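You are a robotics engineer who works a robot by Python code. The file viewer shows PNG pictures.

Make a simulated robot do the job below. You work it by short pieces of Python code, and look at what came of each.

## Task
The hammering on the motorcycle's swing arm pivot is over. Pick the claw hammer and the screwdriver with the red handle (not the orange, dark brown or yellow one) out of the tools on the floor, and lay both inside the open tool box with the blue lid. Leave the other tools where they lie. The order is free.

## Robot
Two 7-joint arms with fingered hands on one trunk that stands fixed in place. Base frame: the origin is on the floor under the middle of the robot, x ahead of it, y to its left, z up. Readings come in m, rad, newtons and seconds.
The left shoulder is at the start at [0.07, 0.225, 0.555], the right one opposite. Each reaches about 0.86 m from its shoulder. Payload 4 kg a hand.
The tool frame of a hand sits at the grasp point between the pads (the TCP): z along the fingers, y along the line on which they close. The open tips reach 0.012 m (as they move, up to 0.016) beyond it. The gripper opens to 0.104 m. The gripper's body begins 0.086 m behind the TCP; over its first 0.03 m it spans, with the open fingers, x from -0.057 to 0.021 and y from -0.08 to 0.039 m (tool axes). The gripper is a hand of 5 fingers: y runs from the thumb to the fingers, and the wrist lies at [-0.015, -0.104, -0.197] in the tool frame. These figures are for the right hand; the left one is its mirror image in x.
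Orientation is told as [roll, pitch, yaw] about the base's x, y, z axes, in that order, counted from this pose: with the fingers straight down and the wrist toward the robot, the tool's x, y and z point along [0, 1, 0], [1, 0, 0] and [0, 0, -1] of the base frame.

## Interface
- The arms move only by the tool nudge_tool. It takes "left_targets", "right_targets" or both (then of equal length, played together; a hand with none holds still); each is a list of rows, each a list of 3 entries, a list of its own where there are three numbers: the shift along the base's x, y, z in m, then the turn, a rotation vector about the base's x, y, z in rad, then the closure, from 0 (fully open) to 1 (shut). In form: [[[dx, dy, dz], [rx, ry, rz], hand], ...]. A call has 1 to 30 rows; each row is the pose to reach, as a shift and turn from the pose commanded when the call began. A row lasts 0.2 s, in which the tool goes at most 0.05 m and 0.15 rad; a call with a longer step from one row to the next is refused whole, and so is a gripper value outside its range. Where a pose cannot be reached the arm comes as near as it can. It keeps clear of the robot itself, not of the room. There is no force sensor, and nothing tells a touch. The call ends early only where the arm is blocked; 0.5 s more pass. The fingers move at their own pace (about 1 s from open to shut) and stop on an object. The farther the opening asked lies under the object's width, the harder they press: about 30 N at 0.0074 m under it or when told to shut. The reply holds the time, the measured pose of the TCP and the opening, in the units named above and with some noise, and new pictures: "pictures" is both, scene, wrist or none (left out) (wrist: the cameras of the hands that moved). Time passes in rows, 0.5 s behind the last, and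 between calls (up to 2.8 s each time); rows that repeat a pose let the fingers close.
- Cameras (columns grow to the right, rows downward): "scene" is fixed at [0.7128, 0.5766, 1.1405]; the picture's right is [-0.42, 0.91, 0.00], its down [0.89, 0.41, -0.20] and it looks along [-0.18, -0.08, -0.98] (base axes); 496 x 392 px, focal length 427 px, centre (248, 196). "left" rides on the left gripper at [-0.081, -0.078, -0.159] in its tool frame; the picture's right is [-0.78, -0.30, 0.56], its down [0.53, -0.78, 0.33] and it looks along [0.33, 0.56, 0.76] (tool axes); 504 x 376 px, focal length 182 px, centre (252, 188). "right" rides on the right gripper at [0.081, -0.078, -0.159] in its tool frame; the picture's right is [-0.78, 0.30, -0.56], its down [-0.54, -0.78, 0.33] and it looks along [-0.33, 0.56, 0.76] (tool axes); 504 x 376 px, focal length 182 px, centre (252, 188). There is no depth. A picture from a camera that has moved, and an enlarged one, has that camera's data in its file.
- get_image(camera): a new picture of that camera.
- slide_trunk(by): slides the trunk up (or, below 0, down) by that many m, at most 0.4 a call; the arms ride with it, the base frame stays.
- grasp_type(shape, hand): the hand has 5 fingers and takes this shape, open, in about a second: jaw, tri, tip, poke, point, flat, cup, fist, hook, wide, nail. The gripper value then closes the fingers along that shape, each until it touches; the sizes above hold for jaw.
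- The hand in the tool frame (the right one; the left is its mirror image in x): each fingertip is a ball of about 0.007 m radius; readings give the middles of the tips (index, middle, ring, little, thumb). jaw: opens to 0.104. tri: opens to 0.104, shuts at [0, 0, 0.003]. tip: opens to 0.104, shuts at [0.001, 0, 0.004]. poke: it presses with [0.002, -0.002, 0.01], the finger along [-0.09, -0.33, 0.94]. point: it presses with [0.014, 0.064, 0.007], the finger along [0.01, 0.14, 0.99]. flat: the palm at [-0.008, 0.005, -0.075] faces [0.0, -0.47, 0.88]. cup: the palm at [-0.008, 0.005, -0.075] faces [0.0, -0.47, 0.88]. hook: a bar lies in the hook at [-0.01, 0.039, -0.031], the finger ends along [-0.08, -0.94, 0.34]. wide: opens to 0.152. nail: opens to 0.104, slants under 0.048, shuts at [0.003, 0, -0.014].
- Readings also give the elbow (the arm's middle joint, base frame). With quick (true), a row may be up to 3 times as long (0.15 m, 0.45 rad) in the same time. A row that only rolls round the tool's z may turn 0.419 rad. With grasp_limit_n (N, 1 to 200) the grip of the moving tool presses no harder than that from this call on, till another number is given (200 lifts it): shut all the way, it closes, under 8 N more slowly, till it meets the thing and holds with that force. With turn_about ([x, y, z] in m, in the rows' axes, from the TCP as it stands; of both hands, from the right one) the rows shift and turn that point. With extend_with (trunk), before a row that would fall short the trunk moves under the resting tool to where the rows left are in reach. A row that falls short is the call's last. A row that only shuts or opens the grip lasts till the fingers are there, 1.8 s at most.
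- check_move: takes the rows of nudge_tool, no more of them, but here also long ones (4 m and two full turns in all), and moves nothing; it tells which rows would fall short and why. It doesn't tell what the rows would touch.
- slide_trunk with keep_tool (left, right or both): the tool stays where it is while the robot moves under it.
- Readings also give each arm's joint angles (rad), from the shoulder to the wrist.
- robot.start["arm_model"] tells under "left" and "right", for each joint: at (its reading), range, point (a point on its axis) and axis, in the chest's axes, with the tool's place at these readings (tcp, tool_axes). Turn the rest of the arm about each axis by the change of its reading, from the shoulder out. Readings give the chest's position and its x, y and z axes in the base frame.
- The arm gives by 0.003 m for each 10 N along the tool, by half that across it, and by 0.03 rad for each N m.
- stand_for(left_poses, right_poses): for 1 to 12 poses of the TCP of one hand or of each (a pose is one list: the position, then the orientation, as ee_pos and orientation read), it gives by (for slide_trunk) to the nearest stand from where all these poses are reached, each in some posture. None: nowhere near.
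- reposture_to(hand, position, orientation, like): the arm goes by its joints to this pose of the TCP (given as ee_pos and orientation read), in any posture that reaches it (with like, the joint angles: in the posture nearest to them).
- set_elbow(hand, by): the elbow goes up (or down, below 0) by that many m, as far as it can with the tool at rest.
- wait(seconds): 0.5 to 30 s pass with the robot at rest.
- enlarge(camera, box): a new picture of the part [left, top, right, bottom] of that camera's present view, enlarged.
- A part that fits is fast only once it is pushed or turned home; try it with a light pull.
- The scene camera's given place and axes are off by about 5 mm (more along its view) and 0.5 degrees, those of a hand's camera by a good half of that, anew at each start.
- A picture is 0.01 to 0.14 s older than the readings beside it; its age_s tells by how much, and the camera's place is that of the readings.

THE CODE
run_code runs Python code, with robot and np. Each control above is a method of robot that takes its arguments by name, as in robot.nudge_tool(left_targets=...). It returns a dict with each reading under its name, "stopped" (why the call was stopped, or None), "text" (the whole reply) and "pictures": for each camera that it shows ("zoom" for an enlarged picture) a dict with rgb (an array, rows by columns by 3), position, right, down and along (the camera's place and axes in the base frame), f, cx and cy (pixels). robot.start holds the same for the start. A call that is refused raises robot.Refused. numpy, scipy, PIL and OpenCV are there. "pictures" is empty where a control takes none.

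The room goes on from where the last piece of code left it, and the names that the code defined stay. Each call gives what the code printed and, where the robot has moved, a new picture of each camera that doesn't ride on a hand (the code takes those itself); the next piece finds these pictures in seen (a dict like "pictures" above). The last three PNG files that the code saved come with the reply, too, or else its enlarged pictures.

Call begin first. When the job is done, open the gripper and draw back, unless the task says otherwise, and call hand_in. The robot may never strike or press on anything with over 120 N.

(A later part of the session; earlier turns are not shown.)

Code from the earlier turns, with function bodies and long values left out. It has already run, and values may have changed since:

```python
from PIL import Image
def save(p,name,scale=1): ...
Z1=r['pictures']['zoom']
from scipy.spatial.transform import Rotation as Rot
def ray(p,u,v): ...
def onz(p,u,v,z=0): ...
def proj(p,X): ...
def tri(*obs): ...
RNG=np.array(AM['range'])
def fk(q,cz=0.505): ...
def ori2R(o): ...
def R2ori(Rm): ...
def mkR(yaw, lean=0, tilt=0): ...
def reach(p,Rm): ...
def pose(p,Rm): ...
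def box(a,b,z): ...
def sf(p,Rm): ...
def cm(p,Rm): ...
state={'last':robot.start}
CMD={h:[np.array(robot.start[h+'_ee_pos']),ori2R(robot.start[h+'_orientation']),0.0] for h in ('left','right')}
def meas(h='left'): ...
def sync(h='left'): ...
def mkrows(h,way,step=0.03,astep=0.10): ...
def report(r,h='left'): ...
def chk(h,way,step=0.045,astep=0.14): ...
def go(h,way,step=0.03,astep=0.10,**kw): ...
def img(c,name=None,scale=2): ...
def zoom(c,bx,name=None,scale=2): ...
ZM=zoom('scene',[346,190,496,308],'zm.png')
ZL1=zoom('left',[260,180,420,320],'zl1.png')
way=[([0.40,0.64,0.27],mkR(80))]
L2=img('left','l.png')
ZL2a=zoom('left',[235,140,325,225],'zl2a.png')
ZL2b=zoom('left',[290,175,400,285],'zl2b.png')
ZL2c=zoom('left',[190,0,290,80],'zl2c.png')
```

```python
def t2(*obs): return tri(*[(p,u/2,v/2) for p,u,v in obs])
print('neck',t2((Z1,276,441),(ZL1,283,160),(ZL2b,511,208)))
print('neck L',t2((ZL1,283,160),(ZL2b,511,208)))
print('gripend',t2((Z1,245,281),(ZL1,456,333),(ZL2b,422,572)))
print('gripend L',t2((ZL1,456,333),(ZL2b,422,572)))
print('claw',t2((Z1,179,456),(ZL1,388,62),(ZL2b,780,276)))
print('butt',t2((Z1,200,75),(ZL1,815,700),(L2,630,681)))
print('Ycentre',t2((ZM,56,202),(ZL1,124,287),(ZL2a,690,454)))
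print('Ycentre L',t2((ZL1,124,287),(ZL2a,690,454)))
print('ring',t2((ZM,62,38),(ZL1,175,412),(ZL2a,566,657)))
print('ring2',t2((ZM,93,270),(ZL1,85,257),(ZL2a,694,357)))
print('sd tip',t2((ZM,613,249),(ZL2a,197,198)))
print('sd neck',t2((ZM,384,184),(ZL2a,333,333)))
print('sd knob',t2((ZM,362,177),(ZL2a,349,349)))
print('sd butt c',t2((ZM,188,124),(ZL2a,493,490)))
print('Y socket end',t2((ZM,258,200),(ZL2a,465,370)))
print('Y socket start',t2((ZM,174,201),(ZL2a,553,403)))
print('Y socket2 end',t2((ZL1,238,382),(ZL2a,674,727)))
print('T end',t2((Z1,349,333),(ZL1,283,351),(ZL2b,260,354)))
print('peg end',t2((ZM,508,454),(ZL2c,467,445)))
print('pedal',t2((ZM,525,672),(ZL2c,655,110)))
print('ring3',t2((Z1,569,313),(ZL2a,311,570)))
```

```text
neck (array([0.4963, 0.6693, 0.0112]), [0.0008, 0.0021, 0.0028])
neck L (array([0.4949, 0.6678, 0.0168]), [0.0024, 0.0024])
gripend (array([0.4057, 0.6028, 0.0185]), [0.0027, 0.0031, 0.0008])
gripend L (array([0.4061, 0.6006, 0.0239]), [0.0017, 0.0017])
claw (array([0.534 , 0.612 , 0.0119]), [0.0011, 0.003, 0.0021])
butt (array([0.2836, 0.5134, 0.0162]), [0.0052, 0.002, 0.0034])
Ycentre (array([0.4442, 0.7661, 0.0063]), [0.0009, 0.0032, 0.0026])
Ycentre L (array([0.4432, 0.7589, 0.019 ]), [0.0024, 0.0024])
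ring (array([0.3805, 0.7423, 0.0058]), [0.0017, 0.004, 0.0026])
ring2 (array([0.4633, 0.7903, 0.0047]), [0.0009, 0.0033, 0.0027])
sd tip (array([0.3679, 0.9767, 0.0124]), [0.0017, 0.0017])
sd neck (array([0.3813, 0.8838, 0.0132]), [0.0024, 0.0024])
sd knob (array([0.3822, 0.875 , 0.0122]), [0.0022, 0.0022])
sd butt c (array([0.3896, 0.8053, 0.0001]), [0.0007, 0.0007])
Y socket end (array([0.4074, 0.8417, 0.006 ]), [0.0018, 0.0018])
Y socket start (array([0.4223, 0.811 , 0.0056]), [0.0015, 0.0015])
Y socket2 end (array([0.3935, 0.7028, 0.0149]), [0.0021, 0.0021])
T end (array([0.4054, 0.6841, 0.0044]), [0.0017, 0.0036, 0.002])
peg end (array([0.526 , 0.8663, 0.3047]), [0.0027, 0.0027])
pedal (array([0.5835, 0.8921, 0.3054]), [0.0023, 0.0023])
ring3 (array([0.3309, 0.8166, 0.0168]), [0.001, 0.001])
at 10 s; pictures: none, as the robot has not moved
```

```python
hn=np.array([0.4960,0.6690,0.014]);hd=np.array([np.cos(np.radians(36.3)),np.sin(np.radians(36.3)),0]);hnv=np.array([-hd[1],hd[0],0])
hg=hn-0.04*hd
RH=mkR(126.3,0,2)
def at(p,z): return np.array([p[0],p[1],z])
way=[(at(hg,0.20),RH,0.0),(at(hg,0.11),RH,0.5)]
chk('left',way+[(at(hg,0.012),RH,0.5)])
r=go('left',way)
print(r['left_fingertips'])
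L3=img('left','l.png')
```

```text
11 left hand would fall short: row 7, 8, 9, 10, 11 (row 7: joint 1 at its end (1 is at the shoulder); short by 0.023 m and 0.0 rad; another posture of the arm reaches the last pose; with extend_with the robot looks for a place from which the rows are in reach)
left fingertips at the last pose, as now bent (base frame): [[0.434, 0.695, 0.007], [0.42, 0.686, 0.006], [0.405, 0.677, 0.009], [0.395, 0.666, 0.029], [0.498, 0.598, 0.012]]
t 12.7 left pos [0.4637 0.6461 0.1779] ori [ -0.3   2.1 126.5] w 0.0887 err [-0.0001  0.0008  0.0679] 0.4 stopped None
   q [-1.166, 2.379, 0.012, 1.112, 2.037, -1.061, 2.213] elbow [0.2973, 0.4539, 0.5803] chest [0.0003, 0.0003, 0.5066]
time_s: 12.7
left_ee_pos: [0.4637, 0.6461, 0.1779]
left_orientation: [-0.006, 0.036, 2.207]
left_grip_width: 0.0887
left_shape: jaw
left_fingertips: [[-0.0059, 0.0502, 0.0037], [0.0108, 0.0515, 0.0041], [0.0269, 0.0508, 0.0005], [0.0435, 0.0511, -0.016], [-0.0004, -0.0508, 0.0039]]
left_joint angles: [-1.166, 2.379, 0.012, 1.112, 2.037, -1.061, 2.213]
left_elbow: [0.2973, 0.4539, 0.5803]
left hand out of reach, approached as far as the arm can: row 10 (row 10: joint 1 at its end (1 is at the shoulder); short by 0.01 m and 0.0 rad)
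right_ee_pos: [0.4591, -0.169, 0.3292]
right_orientation: [0.002, -0.004, 0.787]
right_grip_width: 0.1039
right_shape: jaw
right_fingertips: [[0.0062, 0.0576, 0.0028], [-0.0109, 0.0587, 0.0041], [-0.0281, 0.0589, 0.0002], [-0.0426, 0.0566, -0.0199], [0.0001, -0.0597, 0.0021]]
right_joint angles: [1.478, 1.127, -1.395, 2.197, -1.742, 1.047, -2.819]
right_elbow: [0.2293, -0.5145, 0.4968]
left joints allow a turn about the tool's z of: [2.618, 0.0]
trunk travel left (down, up): [0.0, 0.94]
chest position: [0.0003, 0.0003, 0.5066]
chest axes: [[1.0, 0.0001, -0.0001], [-0.0001, 1.0, 0.0], [0.0001, 0.0, 1.0]]
[[-0.0059, 0.0502, 0.0037], [0.0108, 0.0515, 0.0041], [0.0269, 0.0508, 0.0005], [0.0435, 0.0511, -0.016], [-0.0004, -0.0508, 0.0039]]
at 13 s; pictures: scene, l.png
```

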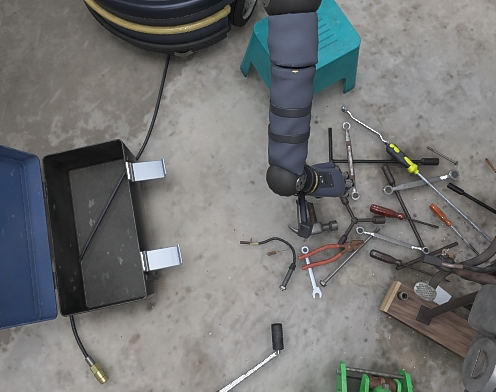

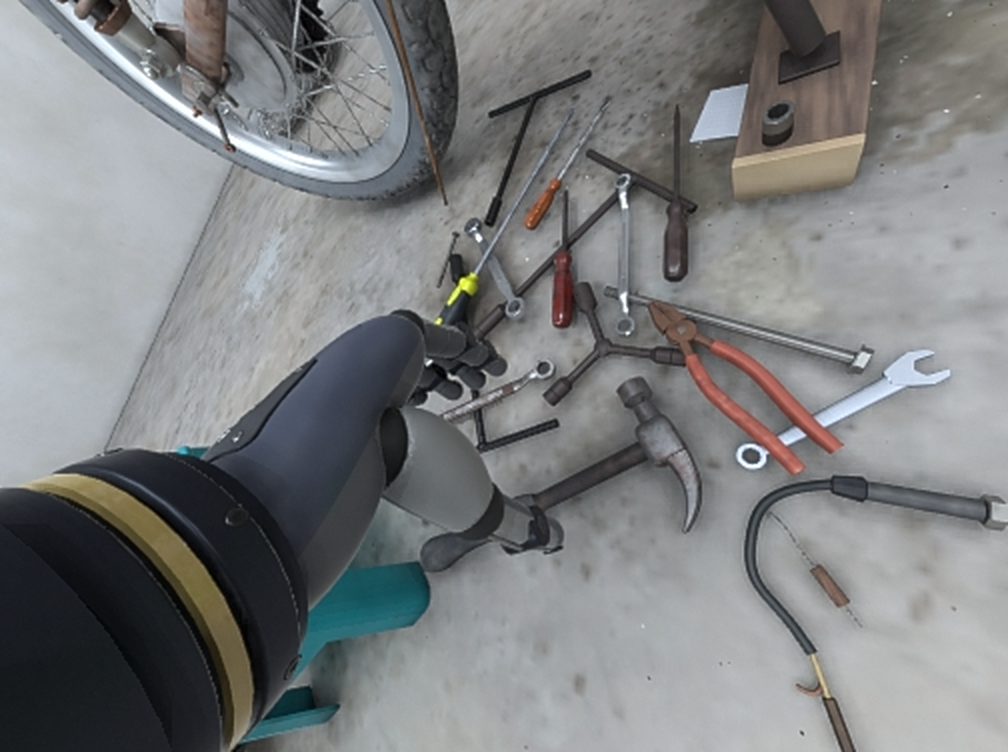

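```python
from scipy.optimize import least_squares
sync('left');CMD['left'][2]=0.167
def ik(p,Rm,qs,w=1e-3,margin=0.05):
    def f(q):
        t,Rq,_=fk(q);return np.r_[(t-p),0.2*Rot.from_matrix(Rq@Rm.T).as_rotvec(),w*(q-qs)]
    lo=RNG[:,0]+margin;hi=RNG[:,1]-margin
    s=least_squares(f,np.clip(qs,lo+1e-4,hi-1e-4),bounds=(lo,hi));return s.x,np.linalg.norm(s.fun[:6])
q=np.array(state['last']['left_joint angles']);print(fk(q,0.5066)[0])
rng=np.random.default_rng(0)
def sols(p,Rm,n=40):
    out=[]
    for i in range(n):
        qs=rng.uniform(RNG[:,0],RNG[:,1]);q,e=ik(np.array(p),Rm,qs,1e-4)
        if e<1e-3: out.append(q)
    out.sort(key=lambda q:q[2])
    for q in out: print(q.round(2),'elbow',fk(q)[2][3].round(3))
print('pick');sols(at(hg,0.013),RH,24)
print('place');sols(box(0.605,-0.30,0.018),mkR(-50,0,4),24)
```

```text
[0.4636 0.6457 0.1795]
pick
[ 1.26  0.75 -2.52  0.59  1.87 -1.06  2.17] elbow [0.302 0.442 0.414]
[ 1.13  0.83 -2.01  0.59  1.45 -1.19  2.18] elbow [0.28  0.456 0.396]
[ 0.84  0.83 -1.14  0.59 -2.32  1.37 -1.04] elbow [0.252 0.456 0.355]
[ 0.67  0.69 -0.37  0.59  0.21 -1.47  1.92] elbow [0.245 0.43  0.314]
[ 0.65  0.53  0.2   0.59 -0.33 -1.46  1.75] elbow [0.257 0.395 0.292]
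[ 0.7   0.42  0.57  0.59 -0.7  -1.4   1.64] elbow [0.273 0.371 0.289]
[ 0.76  0.36  0.83  0.59  2.17  1.33 -1.56] elbow [0.288 0.355 0.294]
[ 0.82  0.32  1.05  0.59  1.94  1.27 -1.6 ] elbow [0.301 0.345 0.302]
[ 0.92  0.28  1.39  0.59 -1.56 -1.15  1.52] elbow [0.321 0.335 0.32 ]
[ 1.    0.28  1.62  0.59 -1.82 -1.07  1.53] elbow [0.332 0.334 0.336]
[ 1.05  0.28  1.76  0.59 -1.98 -1.03  1.55] elbow [0.338 0.335 0.347]
[ 1.08  0.29  1.85  0.59  1.06  1.   -1.58] elbow [0.341 0.337 0.353]
[ 1.1   0.29  1.91  0.59 -2.15 -0.98  1.58] elbow [0.343 0.339 0.357]
[ 1.25  0.39  2.45  0.59  0.28  0.87 -1.38] elbow [0.349 0.363 0.395]
[ 1.26  0.41  2.52  0.59  0.2   0.87 -1.35] elbow [0.349 0.367 0.399]
place
[ 1.13  0.27 -1.68  0.66  1.89 -0.61 -0.72] elbow [0.361 0.294 0.365]
[ 1.08  0.27 -1.53  0.66  1.74 -0.65 -0.7 ] elbow [0.356 0.295 0.354]
[ 1.04  0.27 -1.41  0.66  1.62 -0.69 -0.69] elbow [0.351 0.294 0.345]
[ 1.04  0.27 -1.4   0.67 -1.53  0.69  2.45] elbow [0.351 0.294 0.345]
[ 0.99  0.26 -1.24  0.66  1.47 -0.75 -0.69] elbow [0.345 0.29  0.333]
[ 0.78  0.01 -0.19  0.66 -2.55  1.04  2.22] elbow [0.316 0.225 0.284]
[ 0.77 -0.04 -0.02  0.66 -2.68  1.07  2.17] elbow [0.314 0.21  0.283]
[ 0.78 -0.1   0.13  0.66 -2.81  1.09  2.11] elbow [0.314 0.196 0.284]
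[ 0.92 -0.32  0.97  0.66  2.81  1.09  1.8 ] elbow [0.329 0.138 0.32 ]
[ 0.98 -0.35  1.22  0.66  2.63  1.06  1.71] elbow [0.337 0.129 0.336]
[ 1.33 -0.27  2.39  0.66  1.73  0.77  1.46] elbow [0.378 0.149 0.414]
[ 1.35 -0.24  2.51  0.66  1.62  0.73  1.45] elbow [0.382 0.157 0.419]
[ 1.35 -0.24  2.52  0.66  1.61  0.72  1.45] elbow [0.382 0.157 0.42 ]
[ 1.35 -0.24  2.52  0.66  1.61  0.72  1.45] elbow [0.382 0.157 0.42 ]
[ 1.35 -0.24  2.52  0.66  1.61  0.72  1.45] elbow [0.382 0.157 0.42 ]
at 13 s; pictures: none, as the robot has not moved
```

```python
qc=np.array(state['last']['left_joint angles'])
chk('left',[([0.464,0.63,0.30],RH),([0.50,0.56,0.32],RH)])
for pp in ([0.464,0.63,0.30],[0.50,0.56,0.32]):
    qa,e=ik(np.array(pp),RH,qc,1e-3,0.0);print(qa.round(2),e)
    qb,e=ik(np.array(pp),RH,np.array([0.85,0.31,1.1,0.9,-1.25,-1.25,1.55]));print(qb.round(2),e)
    for s in np.linspace(0,1,9):
        t,Rq,pts=fk(qa+(qb-qa)*s);print('  ',t.round(3),'elb',pts[3].round(2),'wr',pts[5].round(2))
```

```text
5 every row is in reach
left fingertips at the last pose, as now bent (base frame): [[0.475, 0.602, 0.316], [0.46, 0.593, 0.316], [0.447, 0.584, 0.32], [0.434, 0.575, 0.336], [0.529, 0.517, 0.32]]
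[-0.81  2.42 -0.09  1.25  2.04 -1.24  2.15] 2.7798185627014786e-06
[ 1.14  0.16  0.94  1.25 -1.42 -1.68  0.94] 5.50110737215907e-06
   [0.464 0.63  0.3  ] elb [0.26 0.44 0.66] wr [0.51 0.54 0.5 ]
   [0.455 0.7   0.352] elb [0.18 0.5  0.64] wr [0.46 0.6  0.55]
   [0.44  0.765 0.389] elb [0.12 0.54 0.59] wr [0.41 0.64 0.57]
   [0.416 0.818 0.408] elb [0.09 0.55 0.51] wr [0.37 0.67 0.57]
   [0.389 0.851 0.4  ] elb [0.1  0.54 0.43] wr [0.35 0.69 0.55]
   [0.374 0.854 0.366] elb [0.15 0.51 0.36] wr [0.35 0.69 0.52]
   [0.383 0.816 0.32 ] elb [0.23 0.45 0.32] wr [0.38 0.67 0.49]
   [0.418 0.738 0.29 ] elb [0.31 0.38 0.33] wr [0.44 0.62 0.48]
   [0.464 0.63  0.3  ] elb [0.37 0.29 0.38] wr [0.51 0.54 0.5 ]
[-0.82  2.54  0.    1.28  2.1  -1.33  2.25] 2.304768413860692e-06
[ 1.18  0.01  0.89  1.28 -1.51 -1.76  1.01] 5.366138008002035e-06
   [0.5  0.56 0.32] elb [0.28 0.41 0.67] wr [0.55 0.47 0.52]
   [0.484 0.657 0.386] elb [0.2  0.49 0.66] wr [0.49 0.55 0.58]
   [0.453 0.742 0.425] elb [0.12 0.54 0.61] wr [0.42 0.61 0.61]
   [0.415 0.807 0.432] elb [0.09 0.55 0.52] wr [0.37 0.66 0.59]
   [0.384 0.842 0.404] elb [0.1  0.54 0.42] wr [0.35 0.68 0.56]
   [0.377 0.836 0.353] elb [0.16 0.5  0.35] wr [0.36 0.68 0.51]
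   [0.403 0.781 0.302] elb [0.24 0.43 0.32] wr [0.41 0.64 0.48]
   [0.453 0.684 0.284] elb [0.32 0.34 0.33] wr [0.48 0.57 0.48]
   [0.5  0.56 0.32] elb [0.38 0.24 0.39] wr [0.55 0.47 0.52]
at 13 s; pictures: scene
```

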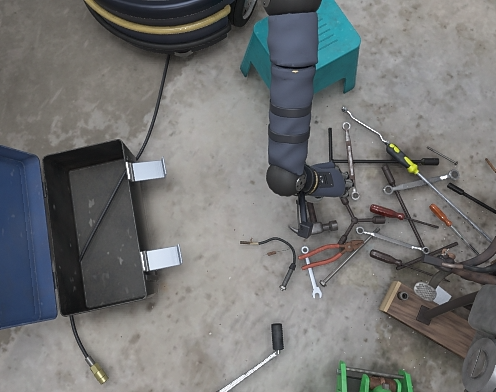

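```python
r=go('left',[([0.464,0.64,0.23],RH)])
r=robot.set_elbow(hand='left',by=-0.2);state['last']=r;report(r);print(r['text'][:900])
```

```text
t 13.6 left pos [0.4648 0.6395 0.2325] ori [  0.1   1.8 126.2] w 0.0884 err [ 0.0008 -0.0005  0.0025] 0.2 stopped None
   q [-0.993, 2.36, 0.0, 1.192, 1.977, -1.168, 2.204] elbow [0.2754, 0.4563, 0.617] chest [-0.0005, 0.0007, 0.5054]
t 14.9 left pos [0.4646 0.6398 0.2321] ori [  0.1   1.8 126.2] w 0.0884 err [ 0.0006 -0.0002  0.0021] 0.2 stopped None
   q [-1.148, 2.068, 0.602, 1.19, 1.499, -1.487, 2.26] elbow [0.2306, 0.509, 0.5631] chest [-0.0002, -0.0, 0.5062]
time_s: 14.9
left_ee_pos: [0.4646, 0.6398, 0.2321]
left_orientation: [0.002, 0.032, 2.203]
left_grip_width: 0.0884
left_shape: jaw
left_fingertips: [[-0.0059, 0.0502, 0.0037], [0.0108, 0.0515, 0.0041], [0.0269, 0.0508, 0.0005], [0.0435, 0.0511, -0.016], [0.0004, -0.0506, 0.0029]]
left_joint angles: [-1.148, 2.068, 0.602, 1.19, 1.499, -1.487, 2.26]
left_elbow: [0.2306, 0.509, 0.5631]
left hand out of reach, approached as far as the arm can: row 1
right_ee_pos: [0.4592, -0.169, 0.3294]
right_orientation: [0.002, -0.004, 0.787]
right_grip_width: 0.1039
right_shape: jaw
right_fingertips: [[0.0062, 0.0576, 0.0028], [-0.0109, 0.0587, 0.0041], [-0.0281, 0.0589, 0.0002], [-0.0426, 0.0566, -0.0199], [0.0001, -0.0597, 0.0021]]
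right_joint angles: [1.478, 1.127, -1.395, 2.197, -1.742, 1.047, -2.819]
right_elbow: [0.2293, -0.5145, 0.4968]
trunk travel left (down, up): [0.0, 0.94]
chest position: [-0
at 15 s; pictures: scene
```

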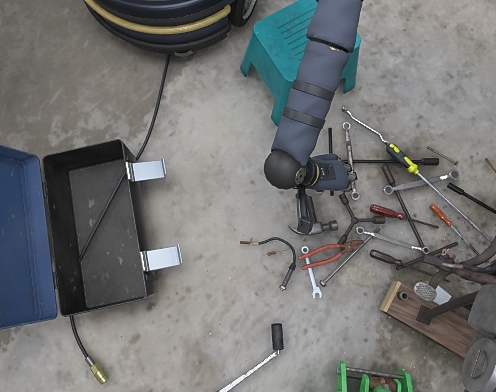

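```python
def chk(h,way,step=0.045,astep=0.14):
    rows,_=mkrows(h,way,step,astep);t=robot.check_move(**{h+'_targets':rows})['text'];print(len(rows),t.split('\n')[0]);return t.startswith('every')
way=[([0.40,0.63,0.28],mkR(70))]
if chk('left',way): r=go('left',way,step=0.02,astep=0.07)
```

```text
8 every row is in reach
t 18.4 left pos [0.3976 0.6287 0.2813] ori [ 0.1  0.1 69.8] w 0.0884 err [-0.0024 -0.0013  0.0013] 0.2 stopped None
   q [-0.49, 1.278, 0.654, 1.843, 0.738, -1.583, 1.237] elbow [0.0428, 0.5415, 0.4235] chest [0.0007, 0.0011, 0.502]
at 18 s; pictures: scene
```

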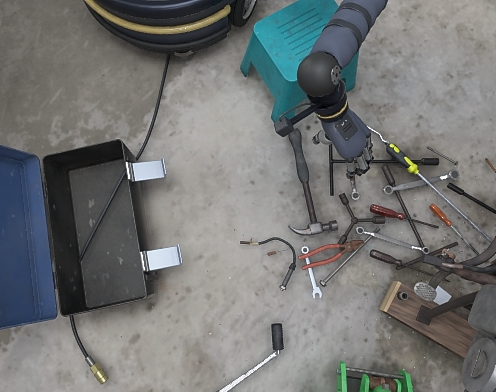

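```python
def sim(way,q=None,h='left',verbose=True):
    rows,_=mkrows(h,way,0.04,0.14);p0,R0_,_=CMD[h]
    q=np.array(state['last']['left_joint angles']) if q is None else q
    for row in rows:
        p=p0+np.array(row[0]);Rm=Rot.from_rotvec(row[1]).as_matrix()@R0_
        q,e=ik(p,Rm,q,1e-3,0.0)
        if verbose: print(p.round(3),q.round(2),fk(q)[2][3].round(2),round(e,4))
    return q
way=[([0.56,0.52,0.22],mkR(50)),([0.54,0.56,0.16],mkR(85)),(at(hg,0.11),RH),(at(hg,0.012),RH)]
chk('left',way);sim(way)
```

```text
19 every row is in reach
[0.427 0.612 0.27 ] [-0.48  1.39  0.5   1.82  0.79 -1.47  1.34] [0.06 0.55 0.45] 0.0
[0.453 0.593 0.26 ] [-0.56  1.57  0.42  1.79  0.89 -1.31  1.46] [0.09 0.55 0.5 ] 0.0
[0.48  0.575 0.25 ] [-0.71  1.73  0.42  1.75  0.96 -1.17  1.56] [0.12 0.55 0.54] 0.0
[0.507 0.557 0.24 ] [-0.84  1.86  0.45  1.71  1.   -1.06  1.61] [0.16 0.54 0.56] 0.0
[0.533 0.538 0.23 ] [-0.94  1.97  0.49  1.65  1.04 -0.98  1.63] [0.19 0.53 0.57] 0.0
[0.56 0.52 0.22] [-1.03  2.06  0.52  1.59  1.07 -0.91  1.64] [0.22 0.51 0.57] 0.0
[0.556 0.528 0.208] [-1.08  2.09  0.53  1.56  1.07 -0.95  1.75] [0.23 0.51 0.57] 0.0
[0.552 0.536 0.196] [-1.13  2.12  0.54  1.52  1.1  -0.99  1.85] [0.24 0.5  0.57] 0.0
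[0.548 0.544 0.184] [-1.15  2.18  0.49  1.47  1.16 -1.    1.96] [0.26 0.49 0.57] 0.0
[0.544 0.552 0.172] [-1.15  2.28  0.36  1.42  1.29 -0.95  2.06] [0.28 0.47 0.58] 0.0
[0.54 0.56 0.16] [-1.15  2.47  0.11  1.35  1.56 -0.8   2.15] [0.32 0.43 0.59] 0.0
[0.527 0.574 0.152] [-1.15  2.52  0.    1.34  1.7  -0.75  2.19] [0.32 0.42 0.6 ] 0.0054
[0.515 0.588 0.143] [-1.15  2.48 -0.    1.34  1.73 -0.78  2.23] [0.32 0.43 0.59] 0.0121
[0.502 0.603 0.135] [-1.15  2.43 -0.    1.33  1.76 -0.8   2.27] [0.31 0.44 0.59] 0.019
[0.489 0.617 0.127] [-1.15  2.39 -0.    1.31  1.8  -0.82  2.31] [0.3  0.45 0.59] 0.0259
[0.476 0.631 0.118] [-1.15  2.35 -0.    1.3   1.83 -0.84  2.35] [0.29 0.46 0.58] 0.0329
[0.464 0.645 0.11 ] [-1.15  2.3  -0.    1.28  1.87 -0.86  2.39] [0.28 0.47 0.58] 0.0401
[0.464 0.645 0.077] [-1.15  2.26 -0.    1.34  1.78 -0.78  2.46] [0.27 0.48 0.57] 0.0609
[0.464 0.645 0.045] [-1.15  2.22 -0.    1.38  1.69 -0.72  2.52] [0.26 0.49 0.57] 0.0833
[0.464 0.645 0.012] [-1.15  2.17 -0.    1.42  1.61 -0.67  2.57] [0.25 0.5  0.56] 0.1069
at 18 s; pictures: scene
```

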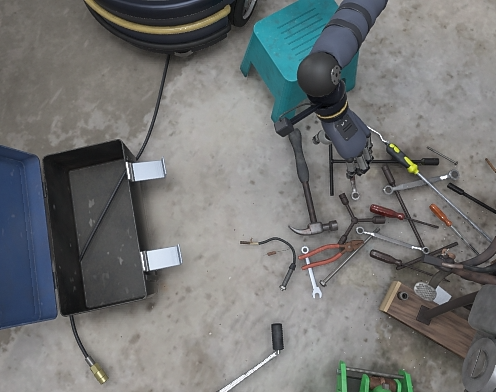

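```python
r=robot.set_elbow(hand='left',by=-0.05);state['last']=r;report(r)
way=[([0.57,0.53,0.22],mkR(50))]
if chk('left',way): r=go('left',way,step=0.02,astep=0.07)
```

```text
t 19.2 left pos [0.3977 0.6288 0.2809] ori [ 0.1  0.2 69.8] w 0.0884 err [-0.0023 -0.0012  0.0009] 0.3 stopped None
   q [-0.251, 1.152, 0.546, 1.841, 0.62, -1.677, 1.119] elbow [0.0532, 0.5308, 0.379] chest [0.0004, 0.0013, 0.5041]
5 every row is in reach
t 21.9 left pos [0.5712 0.5291 0.2224] ori [ 0.3  0.  49.7] w 0.0884 err [ 0.0012 -0.0009  0.0024] 0.4 stopped None
   q [0.567, 0.948, -0.326, 1.525, 0.475, -1.485, 0.969] elbow [0.192, 0.4884, 0.3473] chest [0.0003, 0.0012, 0.5042]
at 22 s; pictures: scene
```

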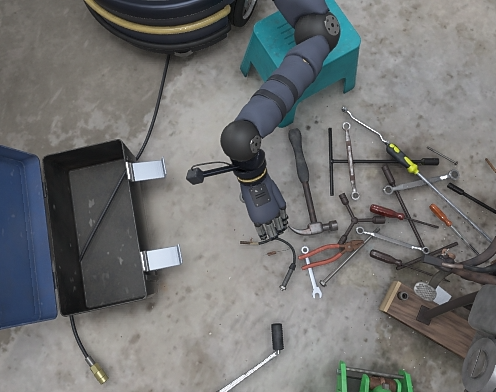

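```python
way=[([0.54,0.57,0.19],mkR(90),0.3),(at(hg,0.11),RH,0.52)]
if chk('left',way+[(at(hg,0.012),RH)]):
    r=go('left',way,step=0.02,astep=0.07);print(r['left_fingertips'])
    L3=img('left','l.png')
```

```text
13 every row is in reach
t 26.2 left pos [0.4635 0.6456 0.1102] ori [  0.1   2.1 126.1] w 0.0502 err [-0.0003  0.0003  0.0002] 0.3 stopped None
   q [0.579, 0.78, -0.175, 0.974, 0.157, -1.784, 1.831] elbow [0.2138, 0.4538, 0.3162] chest [0.0002, 0.0015, 0.5056]
[[-0.0065, 0.032, 0.0039], [0.0118, 0.032, 0.0044], [0.027, 0.0332, 0.0006], [0.0421, 0.0332, -0.0123], [0.0009, -0.0332, 0.0033]]
at 26 s; pictures: scene, l.png
```

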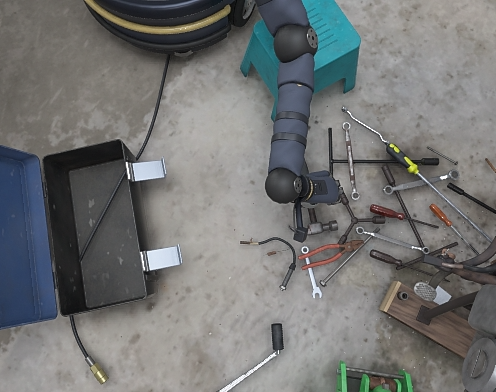

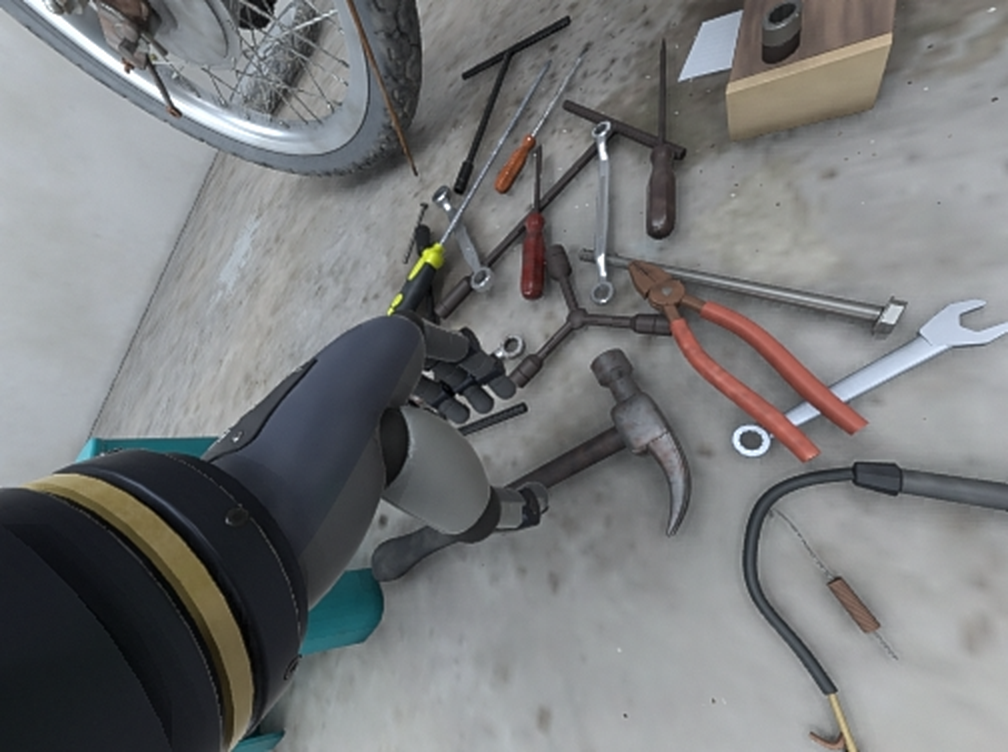

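```python
from PIL import ImageDraw
def overlay(p,name,pts=(),lines=(),scale=2):
    im=Image.fromarray(np.asarray(p['rgb']).astype(np.uint8));im=im.resize((int(im.width*scale),int(im.height*scale)),Image.LANCZOS);d=ImageDraw.Draw(im)
    for X in pts:
        u,v=proj(p,X)*scale;d.ellipse([u-4,v-4,u+4,v+4],outline=(0,255,0),width=2)
    for X,Y in lines:
        d.line([tuple(proj(p,X)*scale),tuple(proj(p,Y)*scale)],fill=(255,255,0),width=1)
    im.save(name)
def tips(h='left'):
    p,Rm=meas(h);return [p+Rm@np.array(t) for t in state['last'][h+'_fingertips']]
r=robot.set_elbow(hand='left',by=0.025);state['last']=r;report(r)
way=[(at(hg,0.05),RH)]
if chk('left',way+[(at(hg,0.012),RH)]):
    r=go('left',way,step=0.015)
    ZL4=zoom('left',[190,160,370,295]);overlay(ZL4,'o.png',tips()+[hg,hn],[(hn,hn-0.26*hd)])
```

```text
t 27.0 left pos [0.4622 0.6472 0.1123] ori [  0.1   1.9 126.2] w 0.0501 err [-0.0016  0.0019  0.0023] 0.2 stopped None
   q [0.625, 0.885, -0.421, 0.977, 0.384, -1.756, 1.943] elbow [0.2078, 0.4718, 0.3449] chest [0.0001, 0.0015, 0.5056]
3 every row is in reach
t 28.3 left pos [0.4623 0.644  0.0526] ori [  0.2   2.1 126. ] w 0.0501 err [-0.0015 -0.0013  0.0026] 0.4 stopped None
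   q [0.628, 0.798, -0.438, 0.796, 0.337, -1.599, 1.95] elbow [0.2239, 0.4551, 0.3251] chest [0.0002, 0.0015, 0.5056]
at 28 s; pictures: scene, o.png
```

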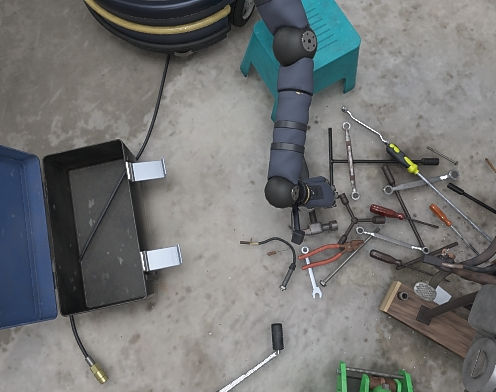

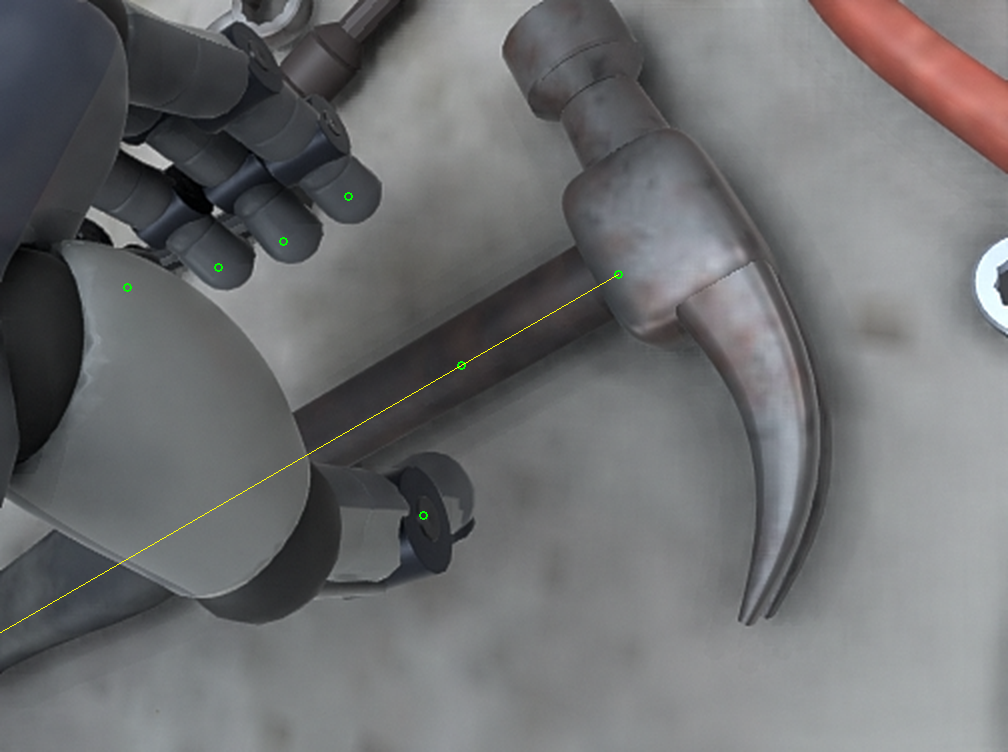

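```python
r=go('left',[(at(hg,0.02),RH)],step=0.01)
p,_=meas();tgt=at(hg,0.0135)
r=go('left',[(CMD['left'][0]+(tgt-p)*np.array([0.5,0.5,1]),RH)],step=0.004)
print(np.array(tips()))
ZL4=zoom('left',[190,160,370,295]);overlay(ZL4,'o.png',tips()+[hg,hn],[(hn,hn-0.26*hd)])
```

```text
t 29.2 left pos [0.4637 0.6436 0.019 ] ori [  0.2   2.1 126. ] w 0.0501 err [-0.0001 -0.0017 -0.001 ] 0.4 stopped None
   q [0.656, 0.737, -0.456, 0.656, 0.304, -1.499, 1.95] elbow [0.2376, 0.4398, 0.317] chest [0.0002, 0.0015, 0.5056]
t 29.9 left pos [0.4618 0.6448 0.0164] ori [  0.2   2.1 126. ] w 0.0501 err [-0.002  -0.0014  0.0019] 0.4 stopped None
   q [0.667, 0.726, -0.459, 0.625, 0.298, -1.478, 1.946] elbow [0.2379, 0.4399, 0.3167] chest [0.0002, 0.0015, 0.5055]
[[0.4483 0.6744 0.0113]
 [0.4335 0.6636 0.0109]
 [0.4205 0.6558 0.0147]
 [0.408  0.6473 0.0276]
 [0.4806 0.6173 0.0143]]
at 30 s; pictures: scene, o.png
```

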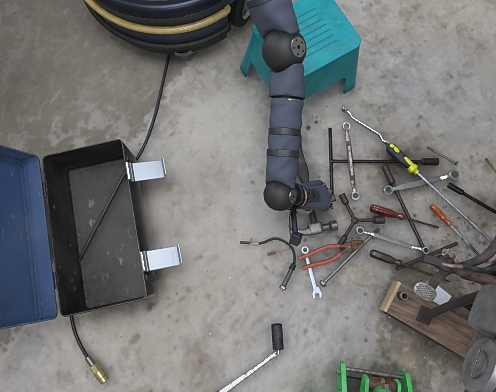

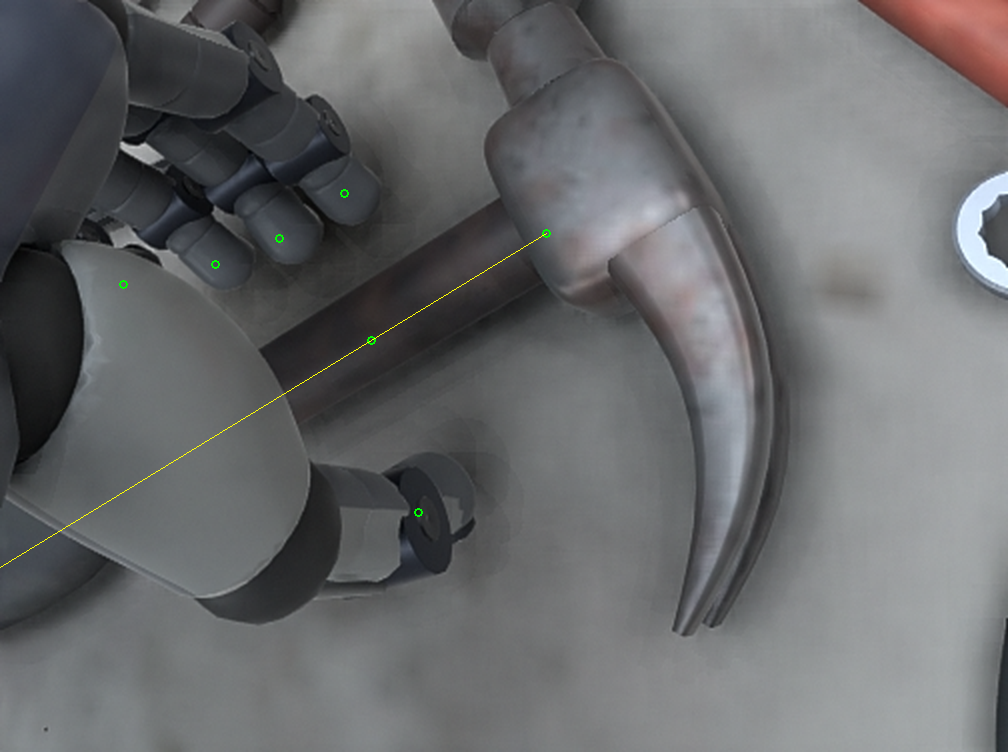

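```python
r=go('left',[(CMD['left'][0]+np.array([0.0005,0,-0.003]),RH)],step=0.004)
print(np.array(tips()))
r=go('left',[(None,None,0.7),(None,None,0.8),(None,None,1.0),(None,None,1.0)])
print(np.array(tips()),r['left_fingertips'])
ZL4=zoom('left',[190,160,370,295]);overlay(ZL4,'o.png',tips()+[hg,hn],[(hn,hn-0.26*hd)])
```

```text
t 30.4 left pos [0.4614 0.6461 0.0131] ori [  0.2   2.  126.1] w 0.0501 err [-0.0029 -0.0001  0.0016] 0.3 stopped None
   q [0.67, 0.723, -0.461, 0.611, 0.295, -1.47, 1.946] elbow [0.242, 0.4366, 0.3202] chest [0.0002, 0.0015, 0.5055]
[[0.4479 0.6757 0.0081]
 [0.4331 0.6649 0.0076]
 [0.4201 0.657  0.0114]
 [0.4076 0.6485 0.0244]
 [0.4803 0.6186 0.011 ]]
t 32.9 left pos [0.4639 0.6456 0.0123] ori [  0.1   1.9 125.7] w 0.0163 err [-0.0004 -0.0006  0.0008] 0.6 stopped None
   q [0.67, 0.721, -0.463, 0.609, 0.293, -1.466, 1.946] elbow [0.242, 0.4366, 0.3202] chest [0.0002, 0.0016, 0.5055]
[[0.4583 0.6576 0.0088]
 [0.447  0.6507 0.0092]
 [0.4331 0.6423 0.0114]
 [0.4204 0.6306 0.0245]
 [0.4698 0.6358 0.0106]] [[-0.0025, 0.0131, 0.0031], [0.0107, 0.0141, 0.0027], [0.0269, 0.0153, 0.0004], [0.0441, 0.0128, -0.0125], [0.0009, -0.0113, 0.0021]]
at 33 s; pictures: scene, o.png
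```

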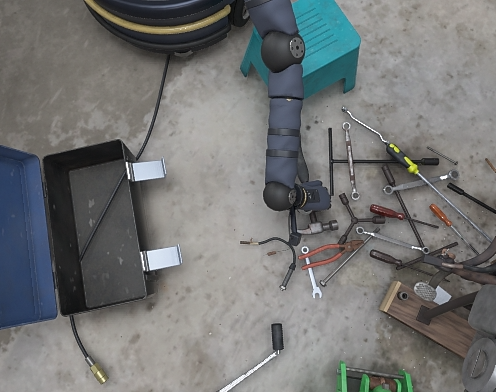

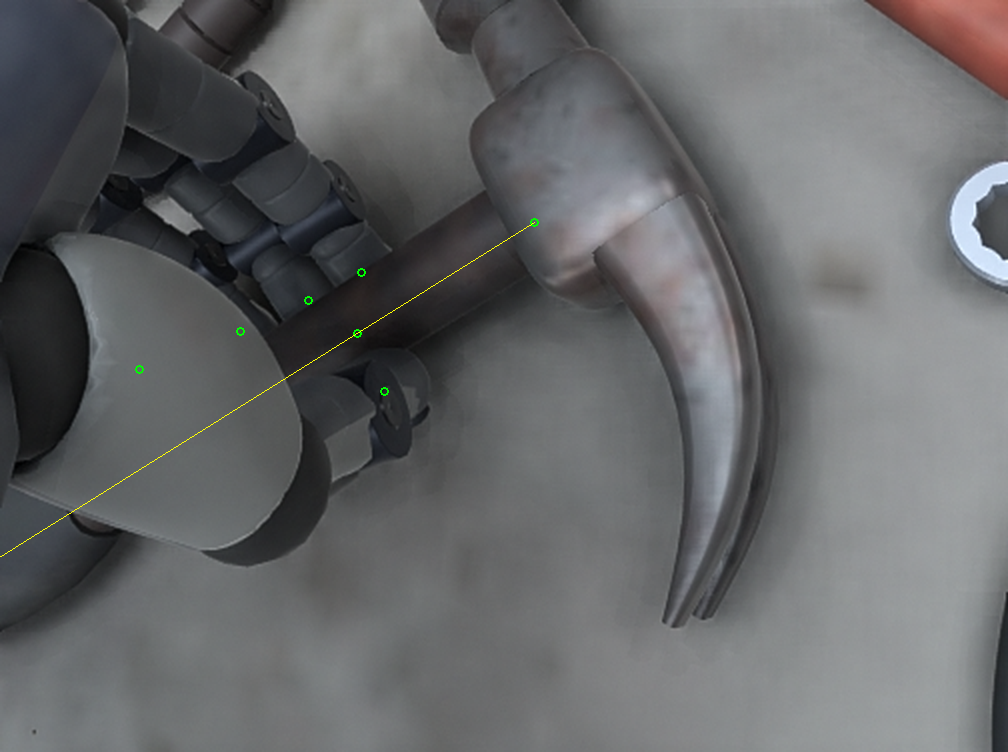

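```python
ZLgrip=ZL4;pg,Rg=meas()
r=go('left',[(CMD['left'][0]+np.array([0,0,0.035]),RH)],step=0.005)
print(r['left_fingertips'])
ZL5=zoom('left',[190,160,370,295],'a.png')
L5=img('left','l.png')
Z5=zoom('scene',[250,110,390,260],'b.png')
```

```text
t 34.6 left pos [0.4646 0.6451 0.0472] ori [  0.    2.  126.1] w 0.0142 err [ 0.0003 -0.0011  0.0007] 0.2 stopped None
   q [0.627, 0.784, -0.428, 0.782, 0.319, -1.587, 1.95] elbow [0.2271, 0.4564, 0.3209] chest [0.0004, 0.0018, 0.5055]
[[-0.0047, 0.0152, 0.0034], [0.0113, 0.0147, 0.004], [0.0285, 0.0118, 0.0001], [0.0441, 0.0128, -0.0125], [-0.0006, -0.0117, 0.0014]]
at 35 s; pictures: scene, a.png, l.png, b.png
```

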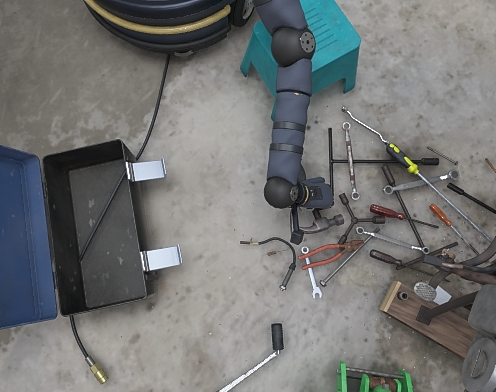

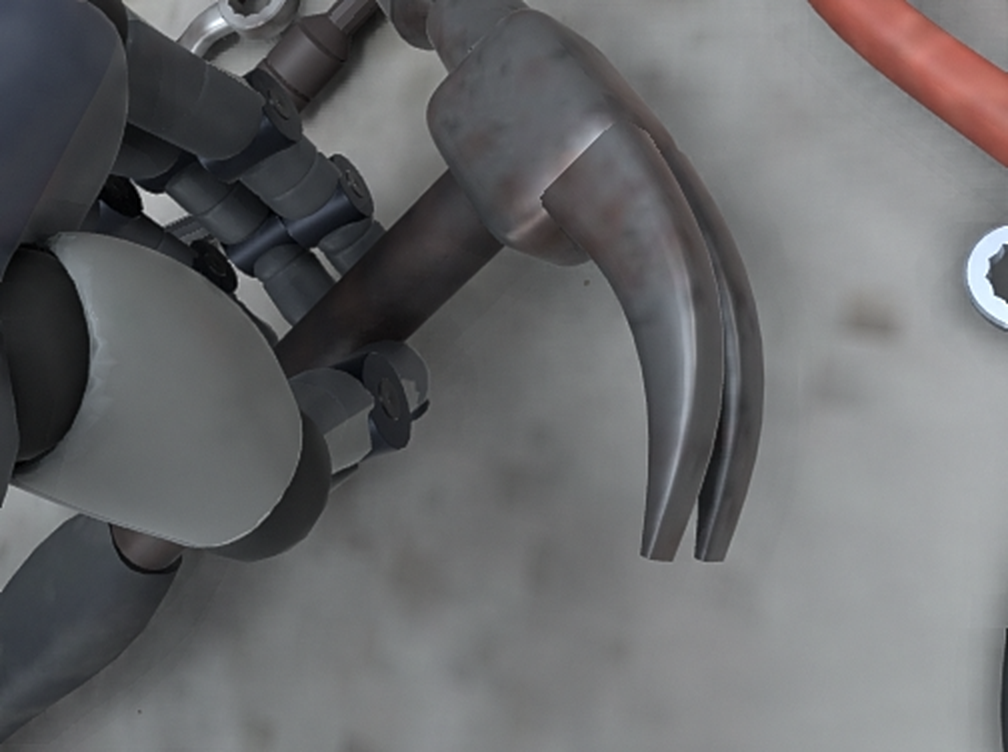

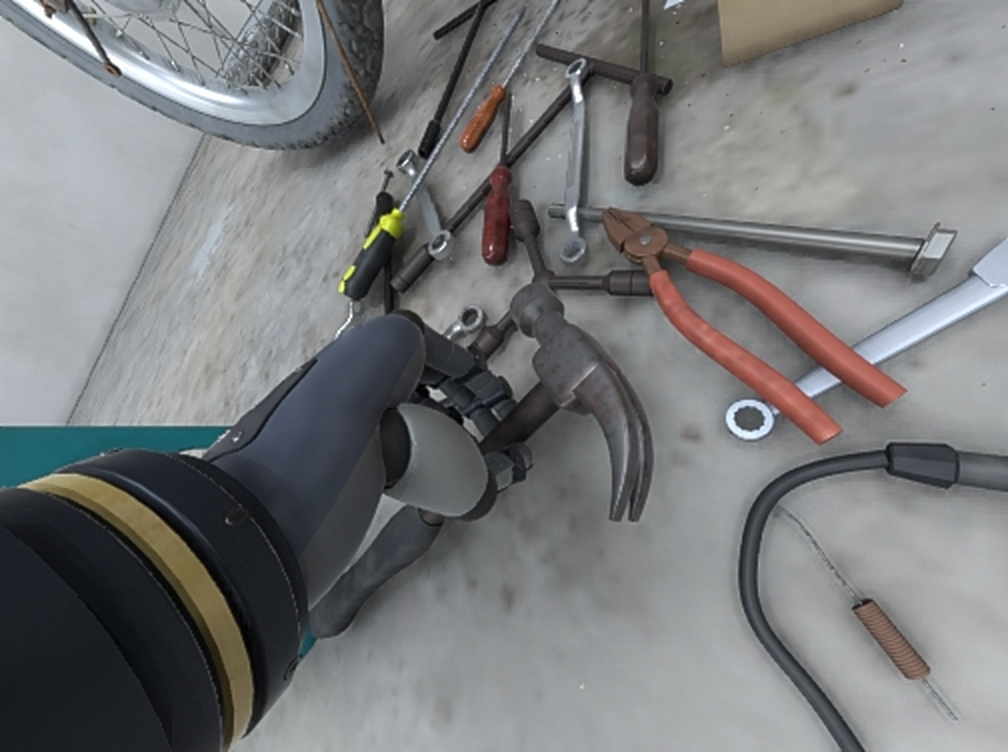

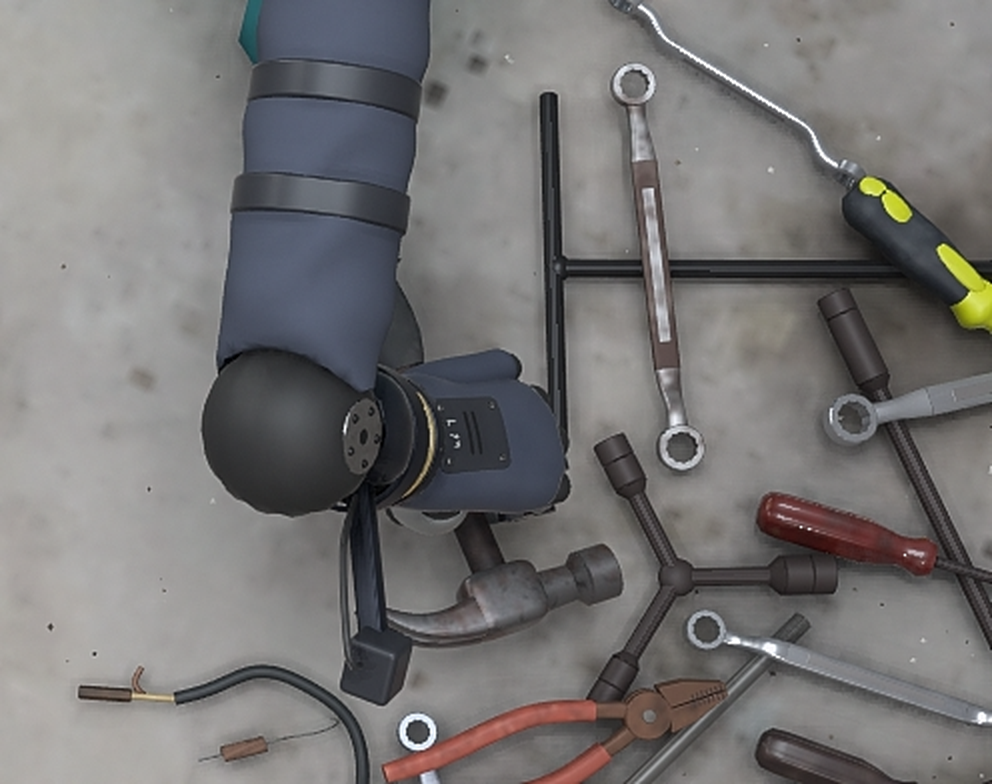

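```python
r=go('left',[(CMD['left'][0]+np.array([0,0,-0.033]),RH)],step=0.005)
r=go('left',[(None,None,0.85),(None,None,0.75),(None,None,0.65),(None,None,0.52)])
r=go('left',[(at(hg,0.09),RH)],step=0.015)
L6=img('left','l.png')
```

```text
t 36.4 left pos [0.4641 0.6442 0.016 ] ori [  0.5   1.9 126.1] w 0.0138 err [-0.0002 -0.002   0.0025] 0.5 stopped None
   q [0.672, 0.721, -0.449, 0.616, 0.284, -1.48, 1.939] elbow [0.2427, 0.4329, 0.3214] chest [0.0003, 0.0017, 0.5056]
t 38.4 left pos [0.4647 0.6459 0.0149] ori [  0.1   2.  126.2] w 0.0481 err [ 0.0004 -0.0003  0.0014] 0.2 stopped None
   q [0.674, 0.717, -0.449, 0.609, 0.283, -1.473, 1.941] elbow [0.241, 0.437, 0.3188] chest [0.0002, 0.0015, 0.5056]
t 40.2 left pos [0.4652 0.6424 0.0919] ori [  0.1   2.1 126.1] w 0.0481 err [ 0.0014 -0.0029  0.0019] 0.2 stopped None
   q [0.625, 0.853, -0.429, 0.929, 0.368, -1.712, 1.951] elbow [0.2163, 0.469, 0.335] chest [0.0002, 0.0015, 0.5056]
at 40 s; pictures: scene, l.png
```

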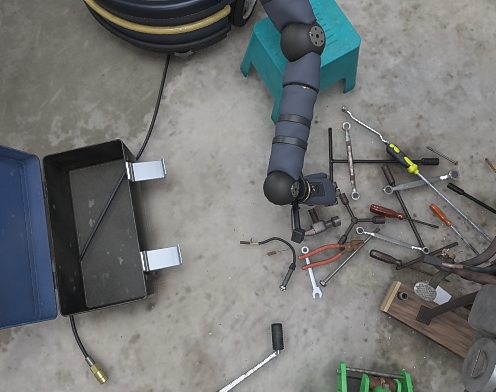

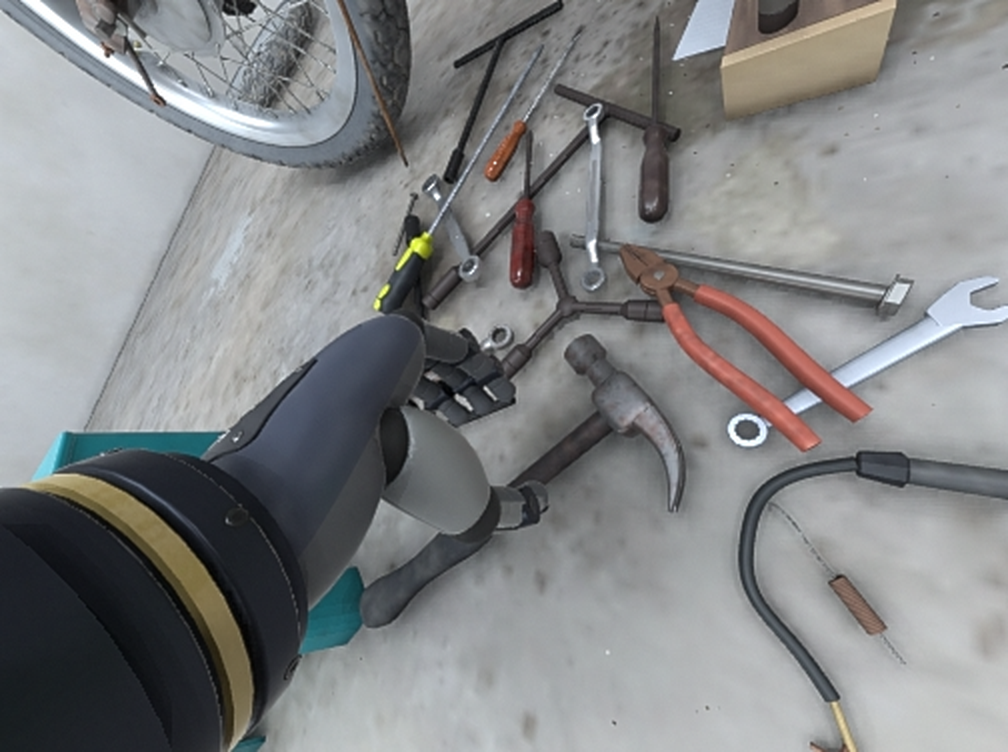

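```python
ZL6=zoom('left',[150,155,370,320],'a.png')
for n,(u,v) in dict(neck=(601,420),butt=(374,618)).items(): print(n,onz(L6,u/2,v/2,0.0145))
```

```text
neck [0.4844 0.6732 0.0145]
butt [0.3149 0.4862 0.0145]
at 40 s; pictures: a.png
```

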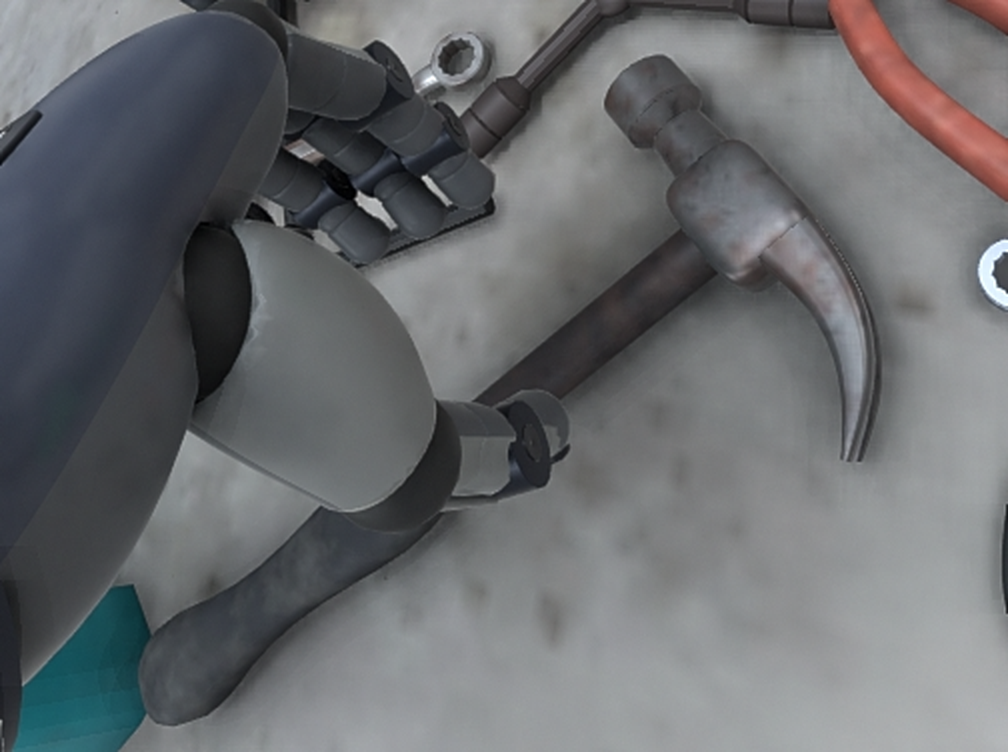

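```python
r=robot.grasp_type(shape='tri',hand='left');state['last']=r;CMD['left'][2]=0.0;print(r['left_fingertips'],r['left_grip_width'])
for g in (0.52,0.82):
    r=go('left',[(None,None,g)]);print(r['left_fingertips'])
ZL7=zoom('left',[150,155,370,320],'a.png')
for n,(u,v) in dict(neck=(699,251),mid=(510,400),butt=(165,690),g=(350,545)).items(): print(n,onz(ZL6,u/2,v/2,0.0145))
```

```text
[[-0.0089, 0.0593, 0.0024], [0.0087, 0.0589, 0.0037], [0.025, -0.0057, -0.0527], [0.0372, -0.009, -0.0576], [-0.0002, -0.0587, 0.0021]] 0.0987
t 42.6 left pos [0.4651 0.6423 0.0916] ori [  0.1   2.1 126.1] w 0.0487 err [ 0.0013 -0.003   0.0016] 0.2 stopped None
   q [0.625, 0.853, -0.429, 0.927, 0.368, -1.712, 1.951] elbow [0.2118, 0.4681, 0.3348] chest [0.0002, 0.0015, 0.5056]
[[-0.0088, 0.032, 0.0035], [0.0087, 0.0303, 0.0034], [0.0253, -0.0066, -0.0545], [0.0358, -0.008, -0.0621], [0.0002, -0.0326, 0.0026]]
t 43.9 left pos [0.4651 0.6423 0.0916] ori [  0.1   2.1 126.1] w 0.0204 err [ 0.0013 -0.003   0.0016] 0.2 stopped None
   q [0.625, 0.852, -0.429, 0.927, 0.368, -1.712, 1.951] elbow [0.2118, 0.4681, 0.3348] chest [0.0002, 0.0015, 0.5056]
[[-0.0086, 0.0165, 0.0038], [0.0088, 0.0164, 0.0024], [0.0253, -0.0066, -0.0545], [0.0368, -0.0081, -0.0616], [-0.0003, -0.0152, 0.0017]]
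neck [0.4876 0.6734 0.0145]
mid [0.4329 0.6188 0.0145]
butt [0.31   0.4882 0.0145]
g [0.3813 0.5598 0.0145]
at 44 s; pictures: scene, a.png
```

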